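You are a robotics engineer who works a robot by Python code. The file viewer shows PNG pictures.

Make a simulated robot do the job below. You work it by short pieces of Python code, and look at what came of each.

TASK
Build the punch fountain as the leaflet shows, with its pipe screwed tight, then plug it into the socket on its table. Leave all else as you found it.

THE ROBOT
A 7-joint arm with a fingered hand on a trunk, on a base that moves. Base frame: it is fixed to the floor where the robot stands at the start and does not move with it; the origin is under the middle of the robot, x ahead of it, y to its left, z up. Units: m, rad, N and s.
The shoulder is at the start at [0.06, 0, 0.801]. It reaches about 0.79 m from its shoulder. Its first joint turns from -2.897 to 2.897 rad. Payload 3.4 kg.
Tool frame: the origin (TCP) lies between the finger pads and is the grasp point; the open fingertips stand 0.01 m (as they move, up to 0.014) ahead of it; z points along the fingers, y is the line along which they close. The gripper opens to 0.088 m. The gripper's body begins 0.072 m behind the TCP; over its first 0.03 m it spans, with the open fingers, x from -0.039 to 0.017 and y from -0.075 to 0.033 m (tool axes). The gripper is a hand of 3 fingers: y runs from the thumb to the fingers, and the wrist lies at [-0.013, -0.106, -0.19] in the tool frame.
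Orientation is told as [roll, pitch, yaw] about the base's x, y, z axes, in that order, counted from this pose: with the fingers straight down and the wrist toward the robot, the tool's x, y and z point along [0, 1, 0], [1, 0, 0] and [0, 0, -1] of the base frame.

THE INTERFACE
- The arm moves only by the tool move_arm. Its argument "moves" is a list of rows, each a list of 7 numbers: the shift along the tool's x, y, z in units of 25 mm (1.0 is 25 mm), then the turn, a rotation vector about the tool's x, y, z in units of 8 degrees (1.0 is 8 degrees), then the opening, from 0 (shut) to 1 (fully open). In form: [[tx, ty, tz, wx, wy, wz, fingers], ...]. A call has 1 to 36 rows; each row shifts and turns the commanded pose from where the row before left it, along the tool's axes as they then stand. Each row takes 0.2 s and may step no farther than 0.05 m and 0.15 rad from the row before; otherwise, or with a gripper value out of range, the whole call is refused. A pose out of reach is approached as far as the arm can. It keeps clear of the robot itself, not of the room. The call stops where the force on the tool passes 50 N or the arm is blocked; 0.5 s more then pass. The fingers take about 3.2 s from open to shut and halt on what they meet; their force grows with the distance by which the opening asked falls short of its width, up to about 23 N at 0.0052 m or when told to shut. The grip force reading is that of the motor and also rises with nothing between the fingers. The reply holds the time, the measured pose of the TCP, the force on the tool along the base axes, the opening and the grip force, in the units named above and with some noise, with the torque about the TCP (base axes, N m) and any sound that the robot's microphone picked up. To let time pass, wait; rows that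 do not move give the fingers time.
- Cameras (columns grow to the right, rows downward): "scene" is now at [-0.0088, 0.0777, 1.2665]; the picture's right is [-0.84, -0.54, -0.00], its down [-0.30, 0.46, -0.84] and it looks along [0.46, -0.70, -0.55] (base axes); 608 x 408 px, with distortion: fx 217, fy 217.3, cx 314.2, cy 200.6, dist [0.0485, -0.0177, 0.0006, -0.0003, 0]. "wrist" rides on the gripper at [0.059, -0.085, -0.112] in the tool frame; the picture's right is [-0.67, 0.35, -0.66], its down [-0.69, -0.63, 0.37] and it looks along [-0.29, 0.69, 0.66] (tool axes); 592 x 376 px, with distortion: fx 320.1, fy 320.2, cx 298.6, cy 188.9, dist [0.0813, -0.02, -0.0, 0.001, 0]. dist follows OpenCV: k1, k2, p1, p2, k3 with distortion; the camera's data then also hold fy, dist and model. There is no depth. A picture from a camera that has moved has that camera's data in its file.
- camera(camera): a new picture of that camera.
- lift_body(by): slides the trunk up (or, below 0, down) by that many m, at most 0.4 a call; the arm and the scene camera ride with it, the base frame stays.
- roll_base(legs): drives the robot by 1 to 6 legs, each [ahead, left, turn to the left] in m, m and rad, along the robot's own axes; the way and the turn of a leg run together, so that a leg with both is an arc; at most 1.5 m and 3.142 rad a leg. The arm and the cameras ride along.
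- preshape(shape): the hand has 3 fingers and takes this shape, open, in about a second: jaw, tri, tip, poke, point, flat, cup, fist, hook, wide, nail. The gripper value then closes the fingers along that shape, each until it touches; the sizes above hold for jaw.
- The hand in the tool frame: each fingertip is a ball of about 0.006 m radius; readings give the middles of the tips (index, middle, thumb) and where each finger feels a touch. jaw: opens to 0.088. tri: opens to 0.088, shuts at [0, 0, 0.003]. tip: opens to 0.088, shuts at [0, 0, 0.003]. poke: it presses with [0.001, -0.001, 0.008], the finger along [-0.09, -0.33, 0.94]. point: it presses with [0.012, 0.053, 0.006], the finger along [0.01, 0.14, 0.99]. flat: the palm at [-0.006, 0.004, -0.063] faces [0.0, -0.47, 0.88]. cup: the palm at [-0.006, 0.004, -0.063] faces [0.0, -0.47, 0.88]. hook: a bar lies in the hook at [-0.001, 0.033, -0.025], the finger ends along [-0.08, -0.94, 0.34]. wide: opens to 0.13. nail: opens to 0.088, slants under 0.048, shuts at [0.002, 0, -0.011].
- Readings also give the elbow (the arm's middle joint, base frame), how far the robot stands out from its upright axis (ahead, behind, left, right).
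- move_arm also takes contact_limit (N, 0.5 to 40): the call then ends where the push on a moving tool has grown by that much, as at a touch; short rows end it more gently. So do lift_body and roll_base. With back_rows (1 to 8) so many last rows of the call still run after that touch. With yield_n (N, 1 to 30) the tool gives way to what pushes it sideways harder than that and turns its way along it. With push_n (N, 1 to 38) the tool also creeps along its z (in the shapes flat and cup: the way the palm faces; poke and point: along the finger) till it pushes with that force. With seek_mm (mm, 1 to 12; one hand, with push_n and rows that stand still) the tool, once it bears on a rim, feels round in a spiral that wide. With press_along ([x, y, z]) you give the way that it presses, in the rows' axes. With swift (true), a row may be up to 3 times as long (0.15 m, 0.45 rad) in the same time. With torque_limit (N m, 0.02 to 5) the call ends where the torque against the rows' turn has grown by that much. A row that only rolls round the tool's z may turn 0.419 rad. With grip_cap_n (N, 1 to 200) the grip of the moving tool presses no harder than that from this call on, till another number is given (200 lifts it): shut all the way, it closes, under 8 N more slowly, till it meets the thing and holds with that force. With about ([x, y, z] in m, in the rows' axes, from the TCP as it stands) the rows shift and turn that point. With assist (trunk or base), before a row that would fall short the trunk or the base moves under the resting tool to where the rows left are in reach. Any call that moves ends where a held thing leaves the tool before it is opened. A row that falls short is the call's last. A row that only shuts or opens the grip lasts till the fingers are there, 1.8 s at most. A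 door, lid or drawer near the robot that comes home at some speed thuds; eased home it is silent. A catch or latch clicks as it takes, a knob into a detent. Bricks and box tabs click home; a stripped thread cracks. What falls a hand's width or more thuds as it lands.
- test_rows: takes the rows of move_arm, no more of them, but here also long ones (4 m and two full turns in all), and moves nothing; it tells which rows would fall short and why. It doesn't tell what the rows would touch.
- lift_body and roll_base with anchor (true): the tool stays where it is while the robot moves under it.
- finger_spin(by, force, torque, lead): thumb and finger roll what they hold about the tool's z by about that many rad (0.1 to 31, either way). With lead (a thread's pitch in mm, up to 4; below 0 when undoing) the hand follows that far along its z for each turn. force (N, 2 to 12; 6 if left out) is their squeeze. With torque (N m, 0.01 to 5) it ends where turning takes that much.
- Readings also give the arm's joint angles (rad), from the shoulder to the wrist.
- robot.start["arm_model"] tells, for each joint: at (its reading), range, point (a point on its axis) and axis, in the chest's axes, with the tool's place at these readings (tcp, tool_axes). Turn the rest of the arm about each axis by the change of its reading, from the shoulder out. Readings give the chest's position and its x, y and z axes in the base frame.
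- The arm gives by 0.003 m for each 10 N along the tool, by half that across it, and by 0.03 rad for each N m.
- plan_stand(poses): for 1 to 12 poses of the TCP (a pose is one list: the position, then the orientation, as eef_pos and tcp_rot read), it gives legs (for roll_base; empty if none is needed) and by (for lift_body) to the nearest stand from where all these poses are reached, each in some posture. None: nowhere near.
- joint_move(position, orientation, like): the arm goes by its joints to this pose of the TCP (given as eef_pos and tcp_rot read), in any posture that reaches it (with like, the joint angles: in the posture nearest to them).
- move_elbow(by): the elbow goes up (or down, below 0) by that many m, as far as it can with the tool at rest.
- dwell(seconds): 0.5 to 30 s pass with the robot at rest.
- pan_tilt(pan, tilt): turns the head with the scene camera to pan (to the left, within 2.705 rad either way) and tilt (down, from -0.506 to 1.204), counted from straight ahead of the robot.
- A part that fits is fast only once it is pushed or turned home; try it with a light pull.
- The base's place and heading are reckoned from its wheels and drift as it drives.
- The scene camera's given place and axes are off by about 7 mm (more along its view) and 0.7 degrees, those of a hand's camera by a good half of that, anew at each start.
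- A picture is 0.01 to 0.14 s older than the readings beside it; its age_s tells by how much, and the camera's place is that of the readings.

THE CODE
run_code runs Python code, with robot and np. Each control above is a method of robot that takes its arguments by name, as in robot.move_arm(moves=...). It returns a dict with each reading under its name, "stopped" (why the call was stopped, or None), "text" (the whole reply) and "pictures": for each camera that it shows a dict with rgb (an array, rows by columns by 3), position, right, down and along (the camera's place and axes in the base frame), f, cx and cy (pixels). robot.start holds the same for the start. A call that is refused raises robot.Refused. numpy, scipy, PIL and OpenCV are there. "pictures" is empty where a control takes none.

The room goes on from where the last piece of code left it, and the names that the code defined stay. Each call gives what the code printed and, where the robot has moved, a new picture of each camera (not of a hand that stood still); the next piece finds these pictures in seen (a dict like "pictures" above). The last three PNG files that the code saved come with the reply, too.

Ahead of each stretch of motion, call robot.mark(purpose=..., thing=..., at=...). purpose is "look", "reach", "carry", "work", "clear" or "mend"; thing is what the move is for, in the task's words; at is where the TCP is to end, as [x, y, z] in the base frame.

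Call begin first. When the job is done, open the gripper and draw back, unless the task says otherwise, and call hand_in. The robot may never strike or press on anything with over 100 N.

Request:
begin()

```text
The code runs in /workdir/runs/start0.
t: 0.0
eef_pos: [0.2714, -0.2987, 0.9692]
tcp_rot: [0.002, 0.001, -0.001]
contact_force: [-0.2, -0.2, 0.7]
moment: [0.01, -0.03, -0.02]
opening: 0.0875
gripper_force: 0.1
shape: jaw
fingertips: [[0.0042, 0.0494, 0.0019], [-0.009, 0.0503, 0.0035], [-0.0003, -0.0499, 0.0017]]
joint angles: [0.344, -0.012, -0.892, 1.367, 0.595, 1.546, -1.178]
elbow: [0.0685, -0.0319, 1.0619]
trunk travel left (down, up): [-0.274, 0.316]
robot x, y, heading: [-0.001, -0.0024, -0.002]
stands out: [0.334, 0.245, 0.237, 0.357]
chest position: [-0.0004, 0.0003, 0.7994]
chest axes: [[1.0, 0.0, 0.0007], [0.0, 1.0, -0.0001], [-0.0007, 0.0001, 1.0]]
head pan, tilt: [-0.995, 0.579]
at 0 s; pictures: scene, wrist
```

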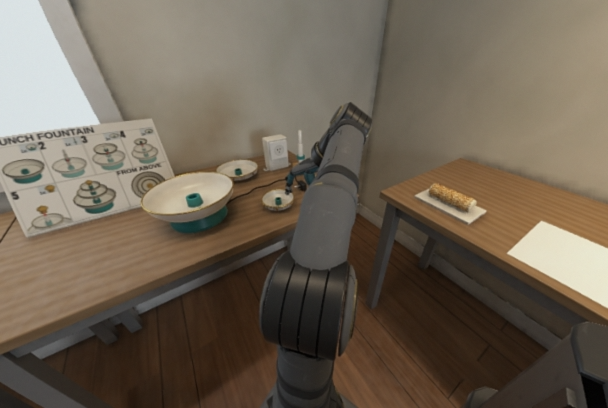

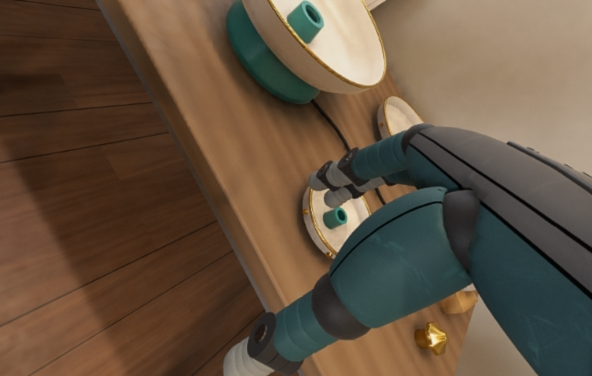

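```python
from PIL import Image
import cv2
s=robot.start
print(s.keys())
for k,v in s.items():
    if k not in('pictures','text'): print(k,v)
for c,p in s['pictures'].items():
    print(c,{k:v for k,v in p.items() if k!='rgb'})
def crop(p,box,sc,name):
    rgb=p['rgb'] if isinstance(p,dict) else p
    im=Image.fromarray(np.asarray(rgb).astype(np.uint8)).crop(box)
    im=im.resize((int(im.width*sc),int(im.height*sc)),Image.BICUBIC); im.save(name)
crop(s['pictures']['scene'],(0,100,200,250),6,'a.png')
crop(s['pictures']['scene'],(130,110,350,250),5,'b.png')
```

```text
dict_keys(['stopped', 'text', 't', 'eef_pos', 'tcp_rot', 'contact_force', 'moment', 'opening', 'gripper_force', 'shape', 'fingertips', 'joint angles', 'elbow', 'trunk travel left (down, up)', 'robot x, y, heading', 'stands out', 'chest position', 'chest axes', 'head pan, tilt', 'pictures', 'arm_model'])
stopped None
t 0.0
eef_pos [0.2714, -0.2987, 0.9692]
tcp_rot [0.002, 0.001, -0.001]
contact_force [-0.2, -0.2, 0.7]
moment [0.01, -0.03, -0.02]
opening 0.0875
gripper_force 0.1
shape jaw
fingertips [[0.0042, 0.0494, 0.0019], [-0.009, 0.0503, 0.0035], [-0.0003, -0.0499, 0.0017]]
joint angles [0.344, -0.012, -0.892, 1.367, 0.595, 1.546, -1.178]
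elbow [0.0685, -0.0319, 1.0619]
trunk travel left (down, up) [-0.274, 0.316]
robot x, y, heading [-0.001, -0.0024, -0.002]
stands out [0.334, 0.245, 0.237, 0.357]
chest position [-0.0004, 0.0003, 0.7994]
chest axes [[1.0, 0.0, 0.0007], [0.0, 1.0, -0.0001], [-0.0007, 0.0001, 1.0]]
head pan, tilt [-0.995, 0.579]
arm_model {'at': [0.34418, -0.01187, -0.89099, 1.36694, 0.59551, 1.54566, -1.17862], 'range': [[-2.86234, 2.86234], [-1.46608, 2.05949], [-2.56563, 2.56563], [0.03491, 2.56563], [-2.86234, 2.86234], [-2.00713, 2.00713], [-3.00197, 3.00197]], 'point': [[0.0605, -0.0001, -0.1532], [0.0606, -0.0001, 0.0003], [0.0598, 0.0002, 0.0784], [0.0692, -0.0314, 0.2609], [0.0984, -0.1165, 0.3152], [0.166, -0.3117, 0.3595], [0.2081, -0.3117, 0.3035]], 'axis': [[-0.0007, 0.0001, -1.0], [0.3374, 0.9414, -0.0002], [-0.0105, 0.0039, 0.9999], [0.9441, 0.3294, 0.0086], [0.3204, -0.9238, 0.2095], [0.7385, 0.3821, 0.5555], [0.6011, 0.0001, -0.7991]], 'slides': [False, False, False, False, False, False, False], 'tcp': [0.2718, -0.299, 0.1696], 'tool_axes': [[0.0, 1.0, 0.0001], [1.0, 0.0, -0.0009], [-0.0009, 0.0001, -1.0]]}
scene {'position': array([-0.0088,  0.0777,  1.2665]), 'right': array([-8.391e-01, -5.440e-01, -6.000e-04]), 'down': array([-0.2975,  0.4597, -0.8367]), 'along': array([ 0.4554, -0.7019, -0.5476]), 'f': 217.0, 'cx': 314.2, 'cy': 200.6, 'fy': 217.3, 'dist': array([ 0.0485, -0.0177,  0.0006, -0.0003,  0.    ]), 'model': 'radial', 'age_s': 0.044}
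wrist {'position': array([ 0.186 , -0.239 ,  1.0807]), 'right': array([ 0.3488, -0.6702,  0.655 ]), 'down': array([-0.6295, -0.6853, -0.3662]), 'along': array([ 0.6944, -0.2845, -0.661 ]), 'f': 320.1, 'cx': 298.6, 'cy': 188.9, 'fy': 320.2, 'dist': array([ 0.0813, -0.02  , -0.    ,  0.001 ,  0.    ]), 'model': 'radial', 'age_s': 0.023}
at 0 s; pictures: a.png, b.png
```

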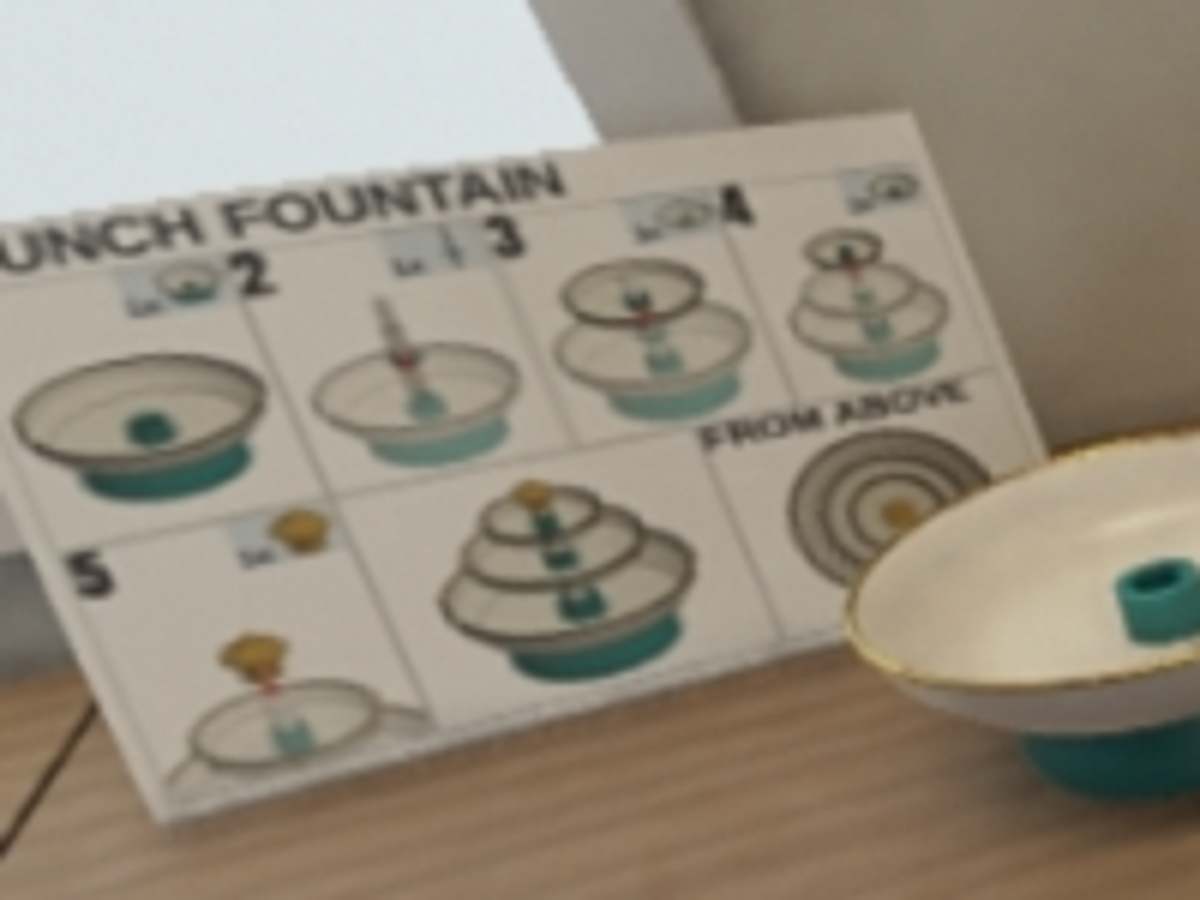

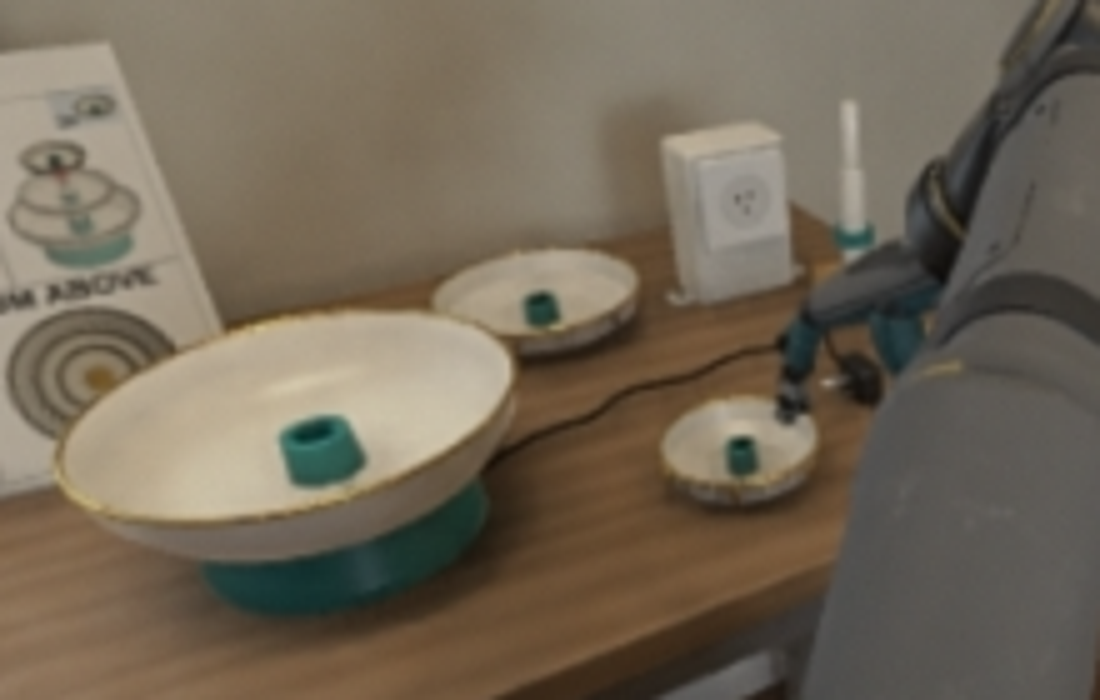

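```python
from scipy.spatial.transform import Rotation as Rot
from scipy.optimize import least_squares
np.set_printoptions(precision=4,suppress=True,linewidth=160)
def KM(p): return np.array([[p['f'],0,p['cx']],[0,p.get('fy',p['f']),p['cy']],[0,0,1.]])
def CR(p): return np.array([p['right'],p['down'],p['along']]).T
def ray(p,uv):
    x=cv2.undistortPointsIter(np.array([[uv]],float),KM(p),np.array(p['dist'],float),None,None,(3,100,1e-9))[0,0]
    d=CR(p)@np.array([x[0],x[1],1.]); return np.array(p['position']),d/np.linalg.norm(d)
def proj(p,X):
    X=np.atleast_2d(np.array(X,float)); c=(X-np.array(p['position']))@CR(p)
    uv,_=cv2.projectPoints(c,np.zeros(3),np.zeros(3),KM(p),np.array(p['dist'],float)); return uv[:,0].squeeze()
def onz(p,uv,z):
    o,d=ray(p,uv); return o+d*(z-o[2])/d[2]
def tri(obs):
    A=np.zeros((3,3));b=np.zeros(3);rs=[ray(p,uv) for p,uv in obs]
    for o,d in rs:
        M=np.eye(3)-np.outer(d,d);A+=M;b+=M@o
    X=np.linalg.solve(A,b)
    return X,[round(float(np.linalg.norm(np.cross(X-o,d))),4) for o,d in rs]
def avg(cam,n=8):
    ps=[robot.camera(camera=cam)['pictures'][cam] for _ in range(n)]
    p=dict(ps[-1]); p['rgb']=np.mean([q['rgb'].astype(float) for q in ps],0)
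    for k in('position','right','down','along'): p[k]=np.mean([q[k] for q in ps],0)
    return p
from PIL import ImageDraw
def zoom(p,box,sc,name,pts=None,step=10,gain=1.0):
    rgb=np.clip(np.asarray(p['rgb'],float)*gain,0,255).astype(np.uint8)
    im=Image.fromarray(rgb).crop(box)
    im=im.resize((int(im.width*sc),int(im.height*sc)),Image.BICUBIC)
    d=ImageDraw.Draw(im)
    for u in range((box[0]//step+1)*step,box[2],step):
        x=(u-box[0]+.5)*sc; d.line([(x,0),(x,8)],fill=(255,255,0)); d.text((x-8,9),str(u),fill=(255,255,0))
    for v in range((box[1]//step+1)*step,box[3],step):
        y=(v-box[1]+.5)*sc; d.line([(0,y),(8,y)],fill=(255,255,0)); d.text((10,y-5),str(v),fill=(255,255,0))
    if pts is not None:
        for u,v in np.atleast_2d(pts):
            x=(u-box[0]+.5)*sc;y=(v-box[1]+.5)*sc; d.ellipse([x-1.5,y-1.5,x+1.5,y+1.5],fill=(255,0,0))
    im.save(name)
S0=avg('scene'); W0=avg('wrist')
print(robot.camera(camera='scene')['text'])
zoom(S0,(130,110,350,250),5,'a.png')
zoom(W0,(200,0,500,376),3,'b.png',step=20)
zoom(S0,(0,110,180,245),7,'c.png',gain=1.3)
```

```text
taken
at 0 s; pictures: a.png, b.png, c.png
```

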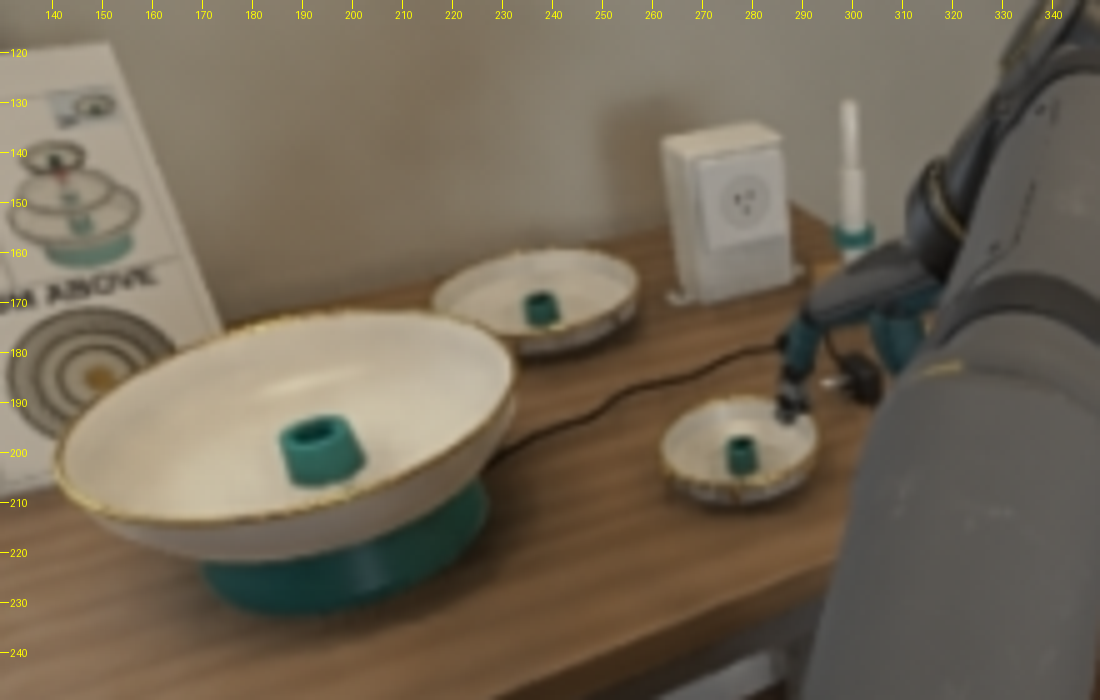

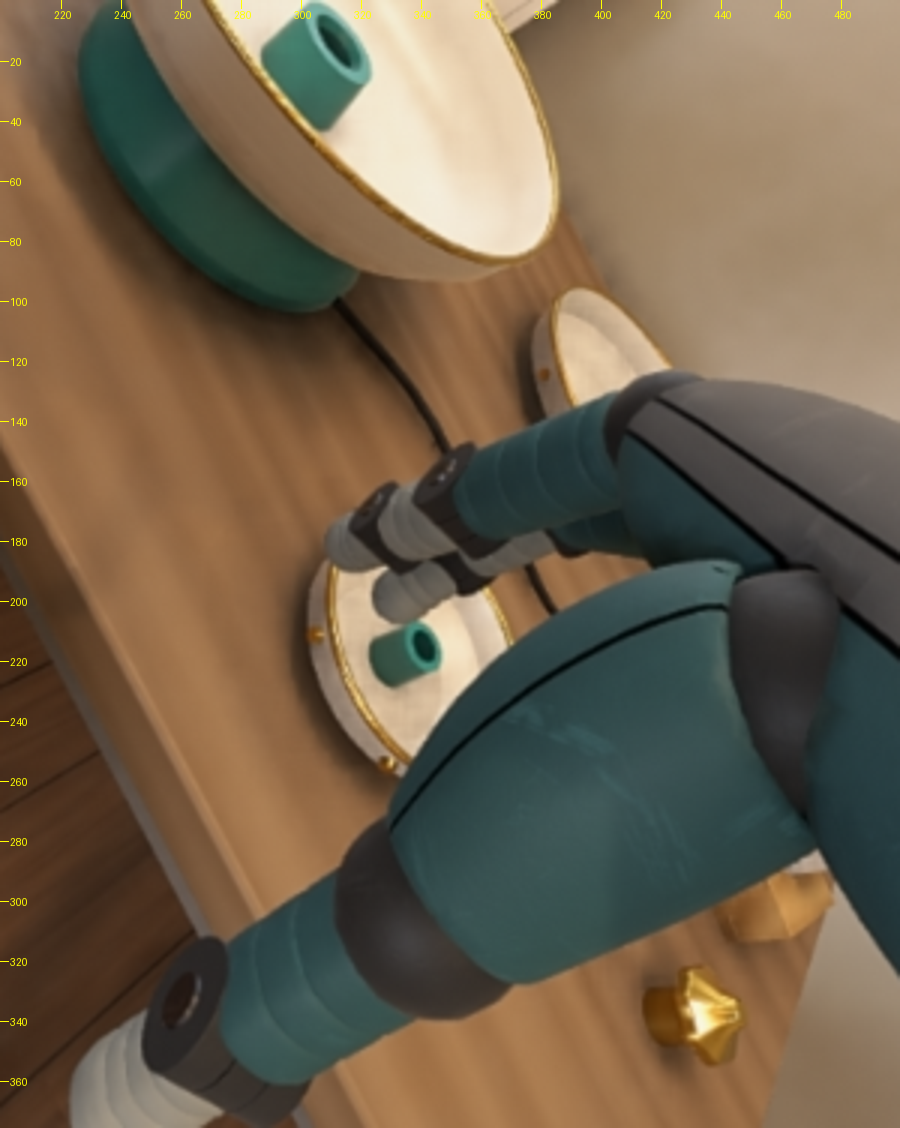

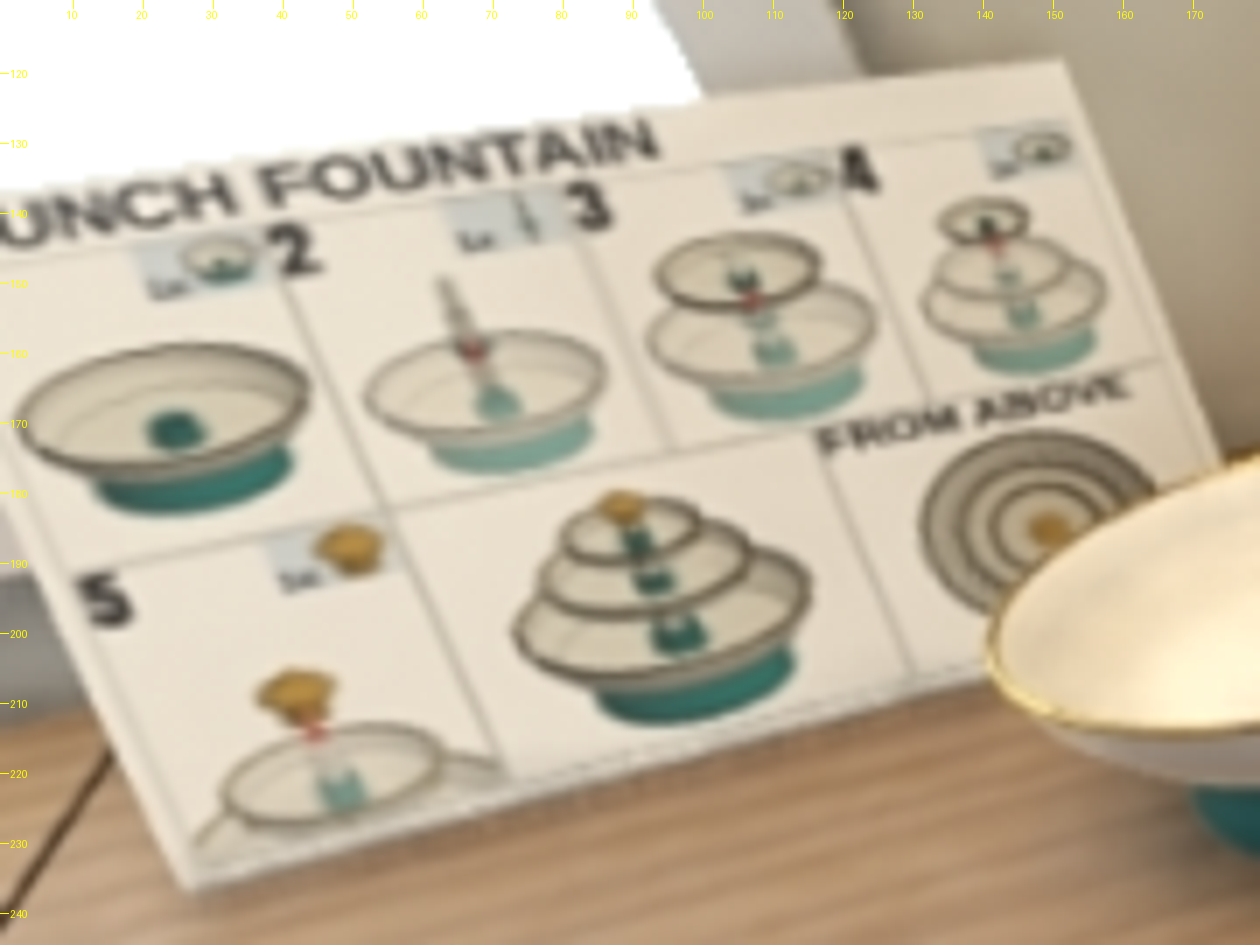

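```python
hub,e=tri([(S0,(192.3,195.3)),(W0,(312,13))]);print('hub',hub,e)
sb,e=tri([(S0,(277.6,197.6)),(W0,(341,215))]);print('small hub',sb,e)
cd,e=tri([(S0,(227.5,202)),(W0,(313,102))]);print('cord?',cd,e)
# table front edge from both cameras
def plane(p,a,b):
    o,d1=ray(p,a);_,d2=ray(p,b);n=np.cross(d1,d2);n/=np.linalg.norm(n);return n,n@o
zoom(S0,(0,0,608,408),2,'a.png',step=40)
zoom(W0,(0,0,592,376),2,'b.png',step=40)
for z in (0.70,0.72,0.74):
    print(z,[onz(S0,uv,z) for uv in [(0,344),(230,247),(295,221),(288,150),(222,165),(300,168),(277,168),(301,187)]])
    print([onz(W0,uv,z) for uv in [(200,135),(280,300),(420,338),(455,370)]])
```

```text
hub [ 0.6505 -0.2146  0.8892] [0.0025, 0.0025]
small hub [ 0.4677 -0.4131  0.8376] [0.0029, 0.0029]
cord? [ 0.6073 -0.3014  0.8294] [0.0034, 0.0034]
0.7 [array([0.7499, 0.2716, 0.7   ]), array([ 0.5505, -0.2317,  0.7   ]), array([ 0.4452, -0.4749,  0.7   ]), array([ 0.9942, -1.1141,  0.7   ]), array([ 1.1712, -0.6763,  0.7   ]), array([ 0.7357, -0.9089,  0.7   ]), array([ 0.8544, -0.8315,  0.7   ]), array([ 0.5918, -0.7203,  0.7   ])]
[array([ 0.5158, -0.2226,  0.7   ]), array([ 0.3974, -0.4612,  0.7   ]), array([ 0.5356, -0.7872,  0.7   ]), array([ 0.5411, -0.9096,  0.7   ])]
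0.72 [array([0.7231, 0.2648, 0.72  ]), array([ 0.5307, -0.2207,  0.72  ]), array([ 0.4291, -0.4554,  0.72  ]), array([ 0.9588, -1.072 ,  0.72  ]), array([ 1.1295, -0.6497,  0.72  ]), array([ 0.7094, -0.8741,  0.72  ]), array([ 0.824 , -0.7994,  0.72  ]), array([ 0.5706, -0.6921,  0.72  ])]
[array([ 0.4984, -0.2234,  0.72  ]), array([ 0.3863, -0.4496,  0.72  ]), array([ 0.5173, -0.7584,  0.72  ]), array([ 0.5224, -0.8744,  0.72  ])]
0.74 [array([0.6963, 0.2579, 0.74  ]), array([ 0.511 , -0.2098,  0.74  ]), array([ 0.4131, -0.4359,  0.74  ]), array([ 0.9234, -1.03  ,  0.74  ]), array([ 1.0879, -0.6231,  0.74  ]), array([ 0.6831, -0.8392,  0.74  ]), array([ 0.7935, -0.7673,  0.74  ]), array([ 0.5494, -0.664 ,  0.74  ])]
[array([ 0.4811, -0.2243,  0.74  ]), array([ 0.3752, -0.4379,  0.74  ]), array([ 0.4989, -0.7296,  0.74  ]), array([ 0.5038, -0.8391,  0.74  ])]
at 0 s; pictures: a.png, b.png
```

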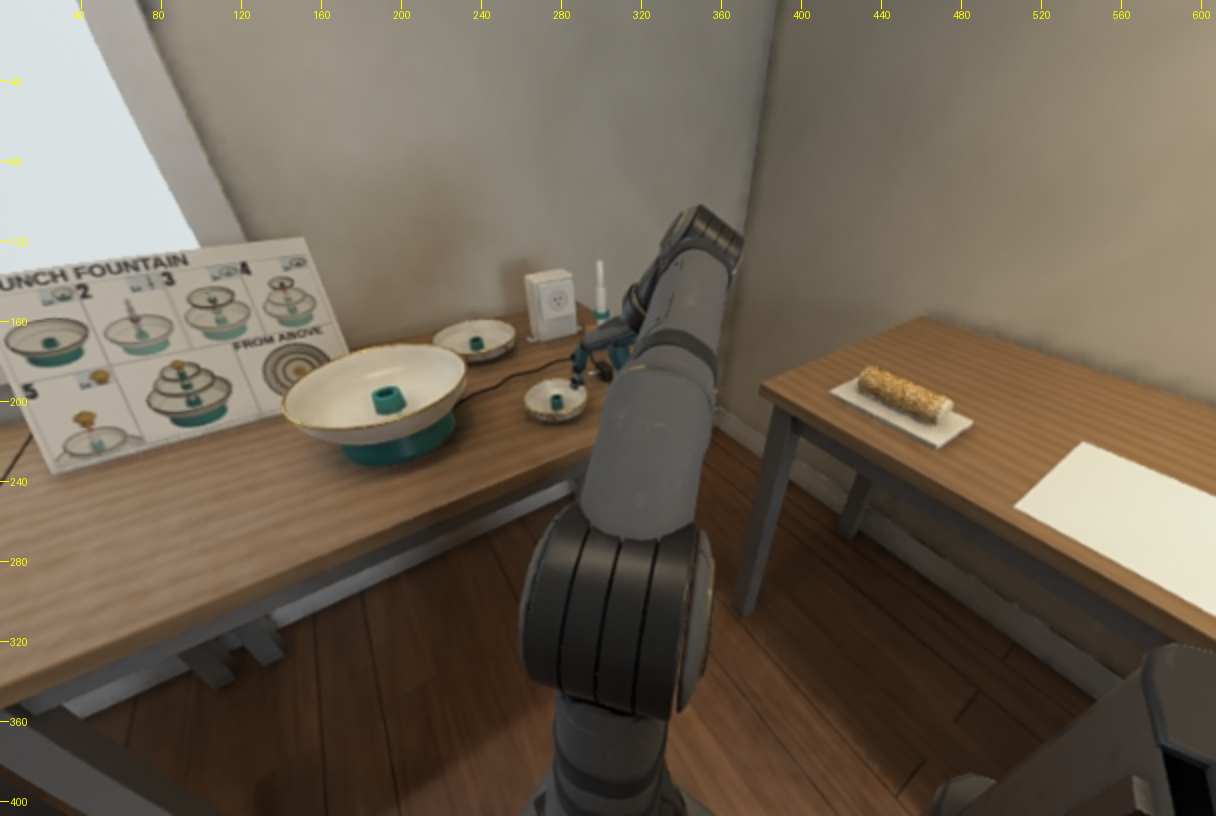

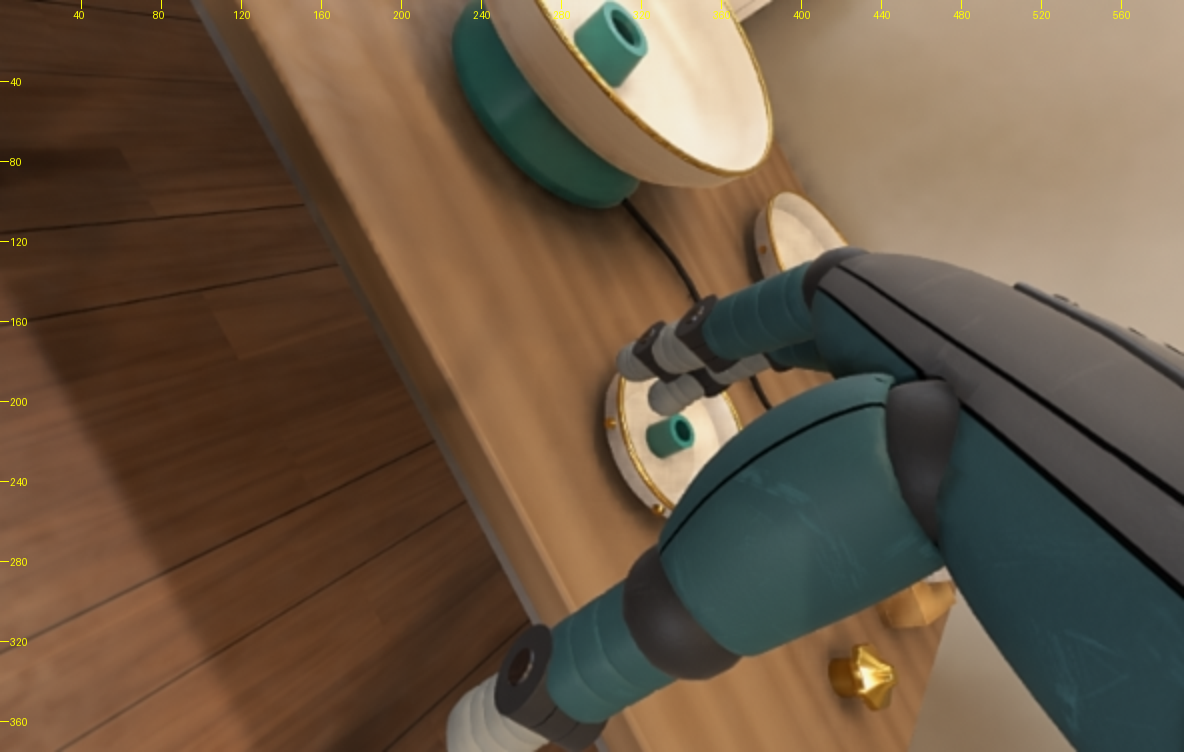

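```python
for z in (0.79,0.80,0.81,0.82):
    print(z)
    for n,uv in dict(e1=(0,342),e2=(226,249),e3=(295,221),backcorner=(288,150),back=(222,165),pipe=(300,170),sockFL=(269,170),sockFR=(288,167),plug=(301,187),bigbowl=(238,174),leafL=(26,236)).items(): print('  S',n,onz(S0,uv,z))
    for n,uv in dict(e1=(122,0),e2=(280,297),crown=(420,338),edge=(455,372),edge2=(476,305),stand=(452,300)).items(): print('  W',n,onz(W0,uv,z))
print(onz(S0,(373,306),0),onz(S0,(424,268),0),onz(S0,(360,215),0))
for z in(0.72,0.8):print([onz(S0,uv,z) for uv in [(381,192),(461,158),(607,320)]])
```

```text
0.79
  S e1 [0.6349 0.2399 0.79  ]
  S e2 [ 0.4649 -0.1708  0.79  ]
  S e3 [ 0.3731 -0.3871  0.79  ]
  S backcorner [ 0.8349 -0.9248  0.79  ]
  S back [ 0.9837 -0.5565  0.79  ]
  S pipe [ 0.6032 -0.7327  0.79  ]
  S sockFL [ 0.7353 -0.6465  0.79  ]
  S sockFR [ 0.6774 -0.7279  0.79  ]
  S plug [ 0.4964 -0.5935  0.79  ]
  S bigbowl [ 0.8301 -0.5298  0.79  ]
  S leafL [1.0367 0.1267 0.79  ]
  W e1 [ 0.5003 -0.0722  0.79  ]
  W e2 [ 0.3501 -0.4072  0.79  ]
  W crown [ 0.453  -0.6576  0.79  ]
  W edge [ 0.4541 -0.751   0.79  ]
  W edge2 [ 0.6243 -0.8266  0.79  ]
  W stand [ 0.577  -0.7422  0.79  ]
0.8
  S e1 [0.6214 0.2365 0.8   ]
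  S e2 [ 0.455  -0.1656  0.8   ]
  S e3 [ 0.365  -0.3774  0.8   ]
  S backcorner [ 0.8172 -0.9037  0.8   ]
  S back [ 0.9629 -0.5432  0.8   ]
  S pipe [ 0.5904 -0.7157  0.8   ]
  S sockFL [ 0.7197 -0.6313  0.8   ]
  S sockFR [ 0.663 -0.711  0.8  ]
  S plug [ 0.4858 -0.5794  0.8   ]
  S bigbowl [ 0.8125 -0.5171  0.8   ]
  S leafL [1.0148 0.1256 0.8   ]
  W e1 [ 0.4895 -0.0779  0.8   ]
  W e2 [ 0.3445 -0.4014  0.8   ]
  W crown [ 0.4438 -0.6432  0.8   ]
  W edge [ 0.4449 -0.7334  0.8   ]
  W edge2 [ 0.6092 -0.8064  0.8   ]
  W stand [ 0.5635 -0.7249  0.8   ]
0.81
  S e1 [0.6079 0.2331 0.81  ]
  S e2 [ 0.445  -0.1604  0.81  ]
  S e3 [ 0.357  -0.3676  0.81  ]
  S backcorner [ 0.7995 -0.8827  0.81  ]
  S back [ 0.942  -0.5299  0.81  ]
  S pipe [ 0.5775 -0.6986  0.81  ]
  S sockFL [ 0.7041 -0.6161  0.81  ]
  S sockFR [ 0.6486 -0.6941  0.81  ]
  S plug [ 0.4752 -0.5654  0.81  ]
  S bigbowl [ 0.7948 -0.5043  0.81  ]
  S leafL [0.9928 0.1246 0.81  ]
  W e1 [ 0.4787 -0.0837  0.81  ]
  W e2 [ 0.3388 -0.3956  0.81  ]
  W crown [ 0.4346 -0.6288  0.81  ]
  W edge [ 0.4357 -0.7158  0.81  ]
  W edge2 [ 0.5941 -0.7862  0.81  ]
  W stand [ 0.5501 -0.7075  0.81  ]
0.82
  S e1 [0.5944 0.2297 0.82  ]
  S e2 [ 0.4351 -0.1552  0.82  ]
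  S e3 [ 0.349  -0.3579  0.82  ]
  S backcorner [ 0.7818 -0.8616  0.82  ]
  S back [ 0.9212 -0.5166  0.82  ]
  S pipe [ 0.5647 -0.6816  0.82  ]
  S sockFL [ 0.6885 -0.6009  0.82  ]
  S sockFR [ 0.6342 -0.6772  0.82  ]
  S plug [ 0.4646 -0.5513  0.82  ]
  S bigbowl [ 0.7772 -0.4916  0.82  ]
  S leafL [0.9709 0.1236 0.82  ]
  W e1 [ 0.4679 -0.0894  0.82  ]
  W e2 [ 0.3332 -0.3898  0.82  ]
  W crown [ 0.4254 -0.6144  0.82  ]
  W edge [ 0.4264 -0.6982  0.82  ]
  W edge2 [ 0.5791 -0.766   0.82  ]
  W stand [ 0.5366 -0.6902  0.82  ]
[ 0.1096 -0.7605  0.    ] [-0.094 -1.235  0.   ] [ 0.5352 -1.5733  0.    ]
[array([ 0.214 , -0.8638,  0.72  ]), array([-0.072 , -1.5502,  0.72  ]), array([-0.4523, -0.5657,  0.72  ])]
[array([ 0.1814, -0.726 ,  0.8   ]), array([-0.0627, -1.3119,  0.8   ]), array([-0.3874, -0.4715,  0.8   ])]
at 0 s; pictures: none, as the robot has not moved
```

```python
AM=s['arm_model']; Q0=np.array(AM['at']); RNG=np.array(AM['range']); JP=np.array(AM['point']); JA=np.array(AM['axis']); JA/=np.linalg.norm(JA,axis=1)[:,None]
T0=np.array(AM['tcp']); TA0=np.array(AM['tool_axes']).T
R0=np.array([[0,1,0],[1,0,0],[0,0,-1.]]).T
def fk(q):
    R=np.eye(3);t=np.zeros(3);pts=[]
    for i in range(7):
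        pts.append(R@JP[i]+t)
        Ri=Rot.from_rotvec(JA[i]*(q[i]-Q0[i])).as_matrix()
        t=t+R@(JP[i]-Ri@JP[i]);R=R@Ri
    return R@T0+t,R@TA0,np.array(pts)
def rpy2R(r): return Rot.from_euler('xyz',r).as_matrix()@R0
def R2rpy(R): return Rot.from_matrix(R@R0.T).as_euler('xyz')
def vert(p,uv,xy):
    o,d=ray(p,uv); t=((np.array(xy[:2])-o[:2])@d[:2])/(d[:2]@d[:2]); return o+t*d
pp=(0.56,-0.68)
for n,uv in dict(top=(299.3,129.5),step=(299.7,143.5),coltop=(300,155),colbot=(300.3,158.5),low=(300.5,163)).items(): print(n,vert(S0,uv,pp))
print('socket',vert(S0,(278.3,150),(0.665,-0.645)),vert(S0,(276,138),(0.676,-0.655)))
print('big',[onz(S0,uv,0.838) for uv in [(216,170),(257,166),(237.5,169)]])
print('small',[onz(S0,uv,0.835) for uv in [(261.5,200),(293,197)]])
print('basin',[onz(S0,uv,0.925) for uv in [(141,204),(232.5,183),(200,171.5),(170,214)]])
```

```text
top [ 0.5589 -0.6808  1.0104]
step [ 0.5594 -0.6804  0.9498]
coltop [ 0.56   -0.68    0.8966]
colbot [ 0.5594 -0.6805  0.8797]
low [ 0.5593 -0.6805  0.8575]
socket [ 0.6609 -0.6488  0.9095] [ 0.6747 -0.6562  0.9608]
big [array([ 0.8599, -0.4421,  0.838 ]), array([ 0.7379, -0.5753,  0.838 ]), array([ 0.788 , -0.5024,  0.838 ])]
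small [array([ 0.5132, -0.3747,  0.835 ]), array([ 0.4296, -0.453 ,  0.835 ])]
basin [array([ 0.6656, -0.0876,  0.925 ]), array([ 0.5555, -0.3033,  0.925 ]), array([ 0.7194, -0.2979,  0.925 ]), array([ 0.554 , -0.1047,  0.925 ])]
at 0 s; pictures: none, as the robot has not moved
```

```python
def show(r):
    print({k:r.get(k) for k in ('stopped','t','eef_pos','tcp_rot','contact_force','moment','opening','gripper_force','joint angles')})
    global LAST; LAST=r
th=-0.396
D=np.array([[np.sin(th)/th,-(1-np.cos(th))/th],[(1-np.cos(th))/th,np.sin(th)/th]])
tgt=np.array([0.107,-0.262]); v=np.linalg.solve(D,tgt)
Rz=Rot.from_euler('z',th).as_matrix()
end=Rz@np.array([0.2714,-0.2987,1.169])+np.r_[tgt,0]
robot.mark(purpose='reach',thing='pipe',at=end.tolist())
r=robot.lift_body(by=0.2);show(r)
S1=avg('scene');W1=avg('wrist')
r=robot.roll_base(legs=[[float(v[0]),float(v[1]),th]]);print(r['text']);LAST=r
r=robot.pan_tilt(pan=-0.25,tilt=0.8);show(r)
S2=avg('scene');W2=avg('wrist')
zoom(W1,(0,0,592,376),2,'a.png',step=40)
zoom(S2,(0,0,608,408),2,'b.png',step=40)
zoom(W2,(0,0,592,376),2,'c.png',step=40)
```

```text
{'stopped': None, 't': 3.1, 'eef_pos': [0.2703, -0.3005, 1.1699], 'tcp_rot': [0.002, 0.0, -0.001], 'contact_force': [-0.2, 0.1, -0.2], 'moment': [-0.01, -0.01, -0.02], 'opening': 0.0877, 'gripper_force': 0.1, 'joint angles': [0.316, -0.012, -0.92, 1.368, 0.595, 1.543, -1.18]}
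t: 5.1
eef_pos: [0.2493, -0.6317, 1.1698]
tcp_rot: [0.001, -0.001, -0.379]
contact_force: [0.1, 0.4, -0.4]
moment: [0.03, -0.03, -0.01]
opening: 0.0877
gripper_force: 0.0
shape: jaw
fingertips: [[0.0042, 0.0494, 0.0019], [-0.009, 0.0503, 0.0035], [-0.0003, -0.0499, 0.0017]]
joint angles: [0.316, -0.01, -0.92, 1.367, 0.597, 1.545, -1.18]
elbow: [0.1634, -0.3099, 1.2637]
trunk travel left (down, up): [-0.474, 0.116]
robot x, y, heading: [0.1084, -0.2556, -0.379]
stands out: [0.334, 0.272, 0.281, 0.357]
chest position: [0.1077, -0.2548, 1.0008]
chest axes: [[0.9292, -0.3696, 0.001], [0.3696, 0.9292, -0.0005], [-0.0007, 0.0008, 1.0]]
head pan, tilt: [-0.995, 0.579]
{'stopped': None, 't': 6.6, 'eef_pos': [0.2496, -0.632, 1.1696], 'tcp_rot': [0.001, -0.001, -0.379], 'contact_force': [-0.6, 0.7, -0.3], 'moment': [0.02, 0.01, 0.06], 'opening': 0.0877, 'gripper_force': 0.0, 'joint angles': [0.316, -0.01, -0.92, 1.367, 0.597, 1.545, -1.178]}
at 7 s; pictures: scene, wrist, a.png, b.png, c.png
```

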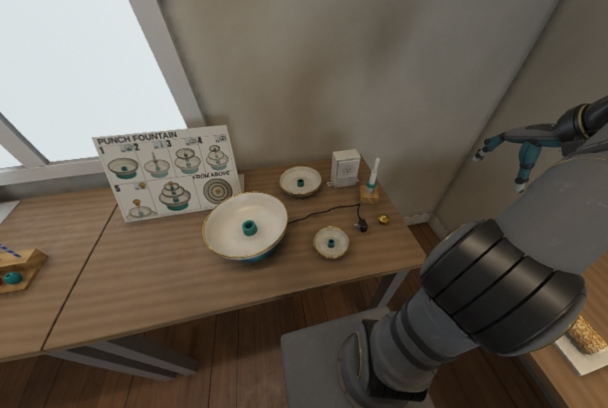

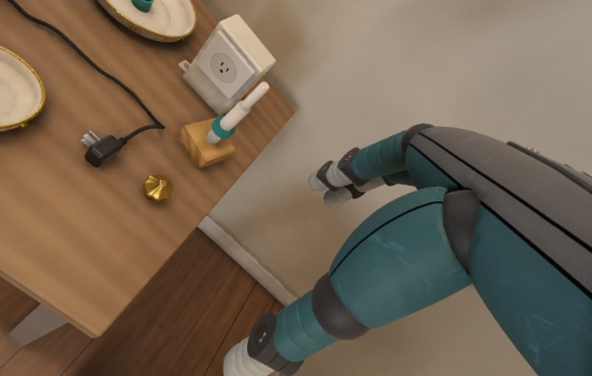

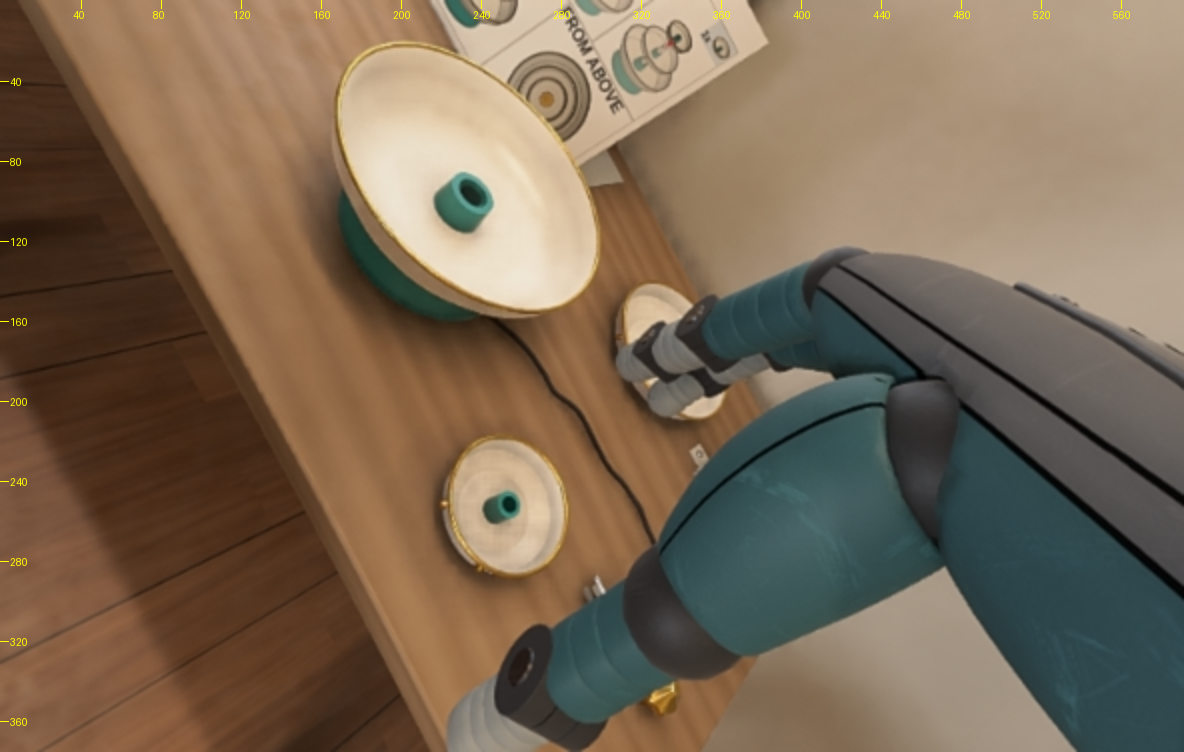

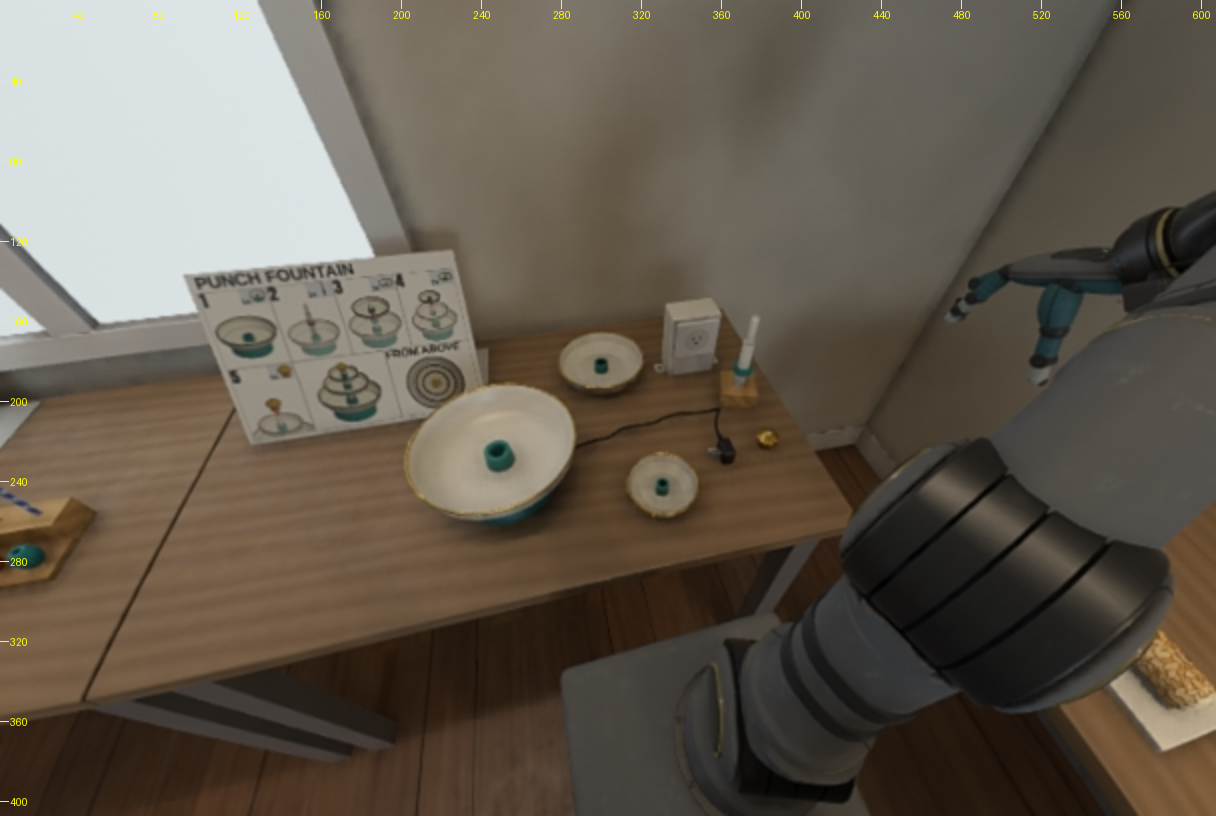

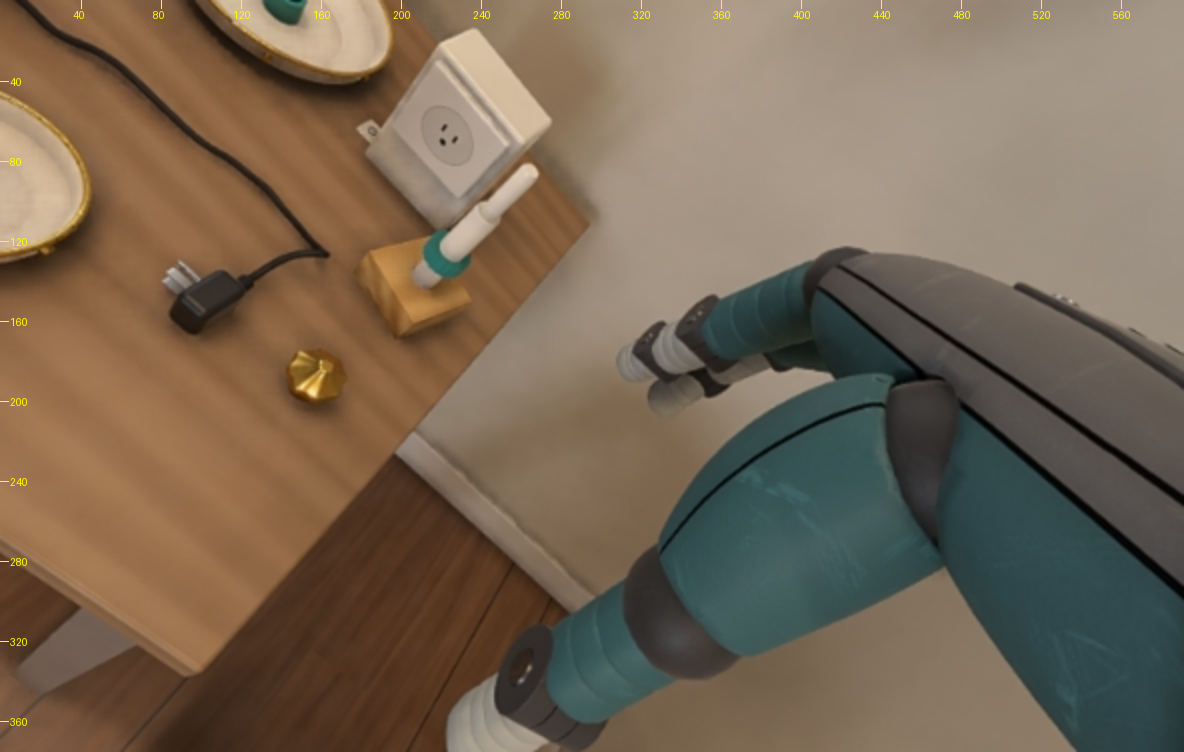

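```python
zoom(W2,(70,110,190,210),9,'a.png')
zoom(W2,(165,5,305,175),6,'b.png')
zoom(S2,(230,140,410,270),7,'c.png')
```

```text
at 7 s; pictures: a.png, b.png, c.png
```

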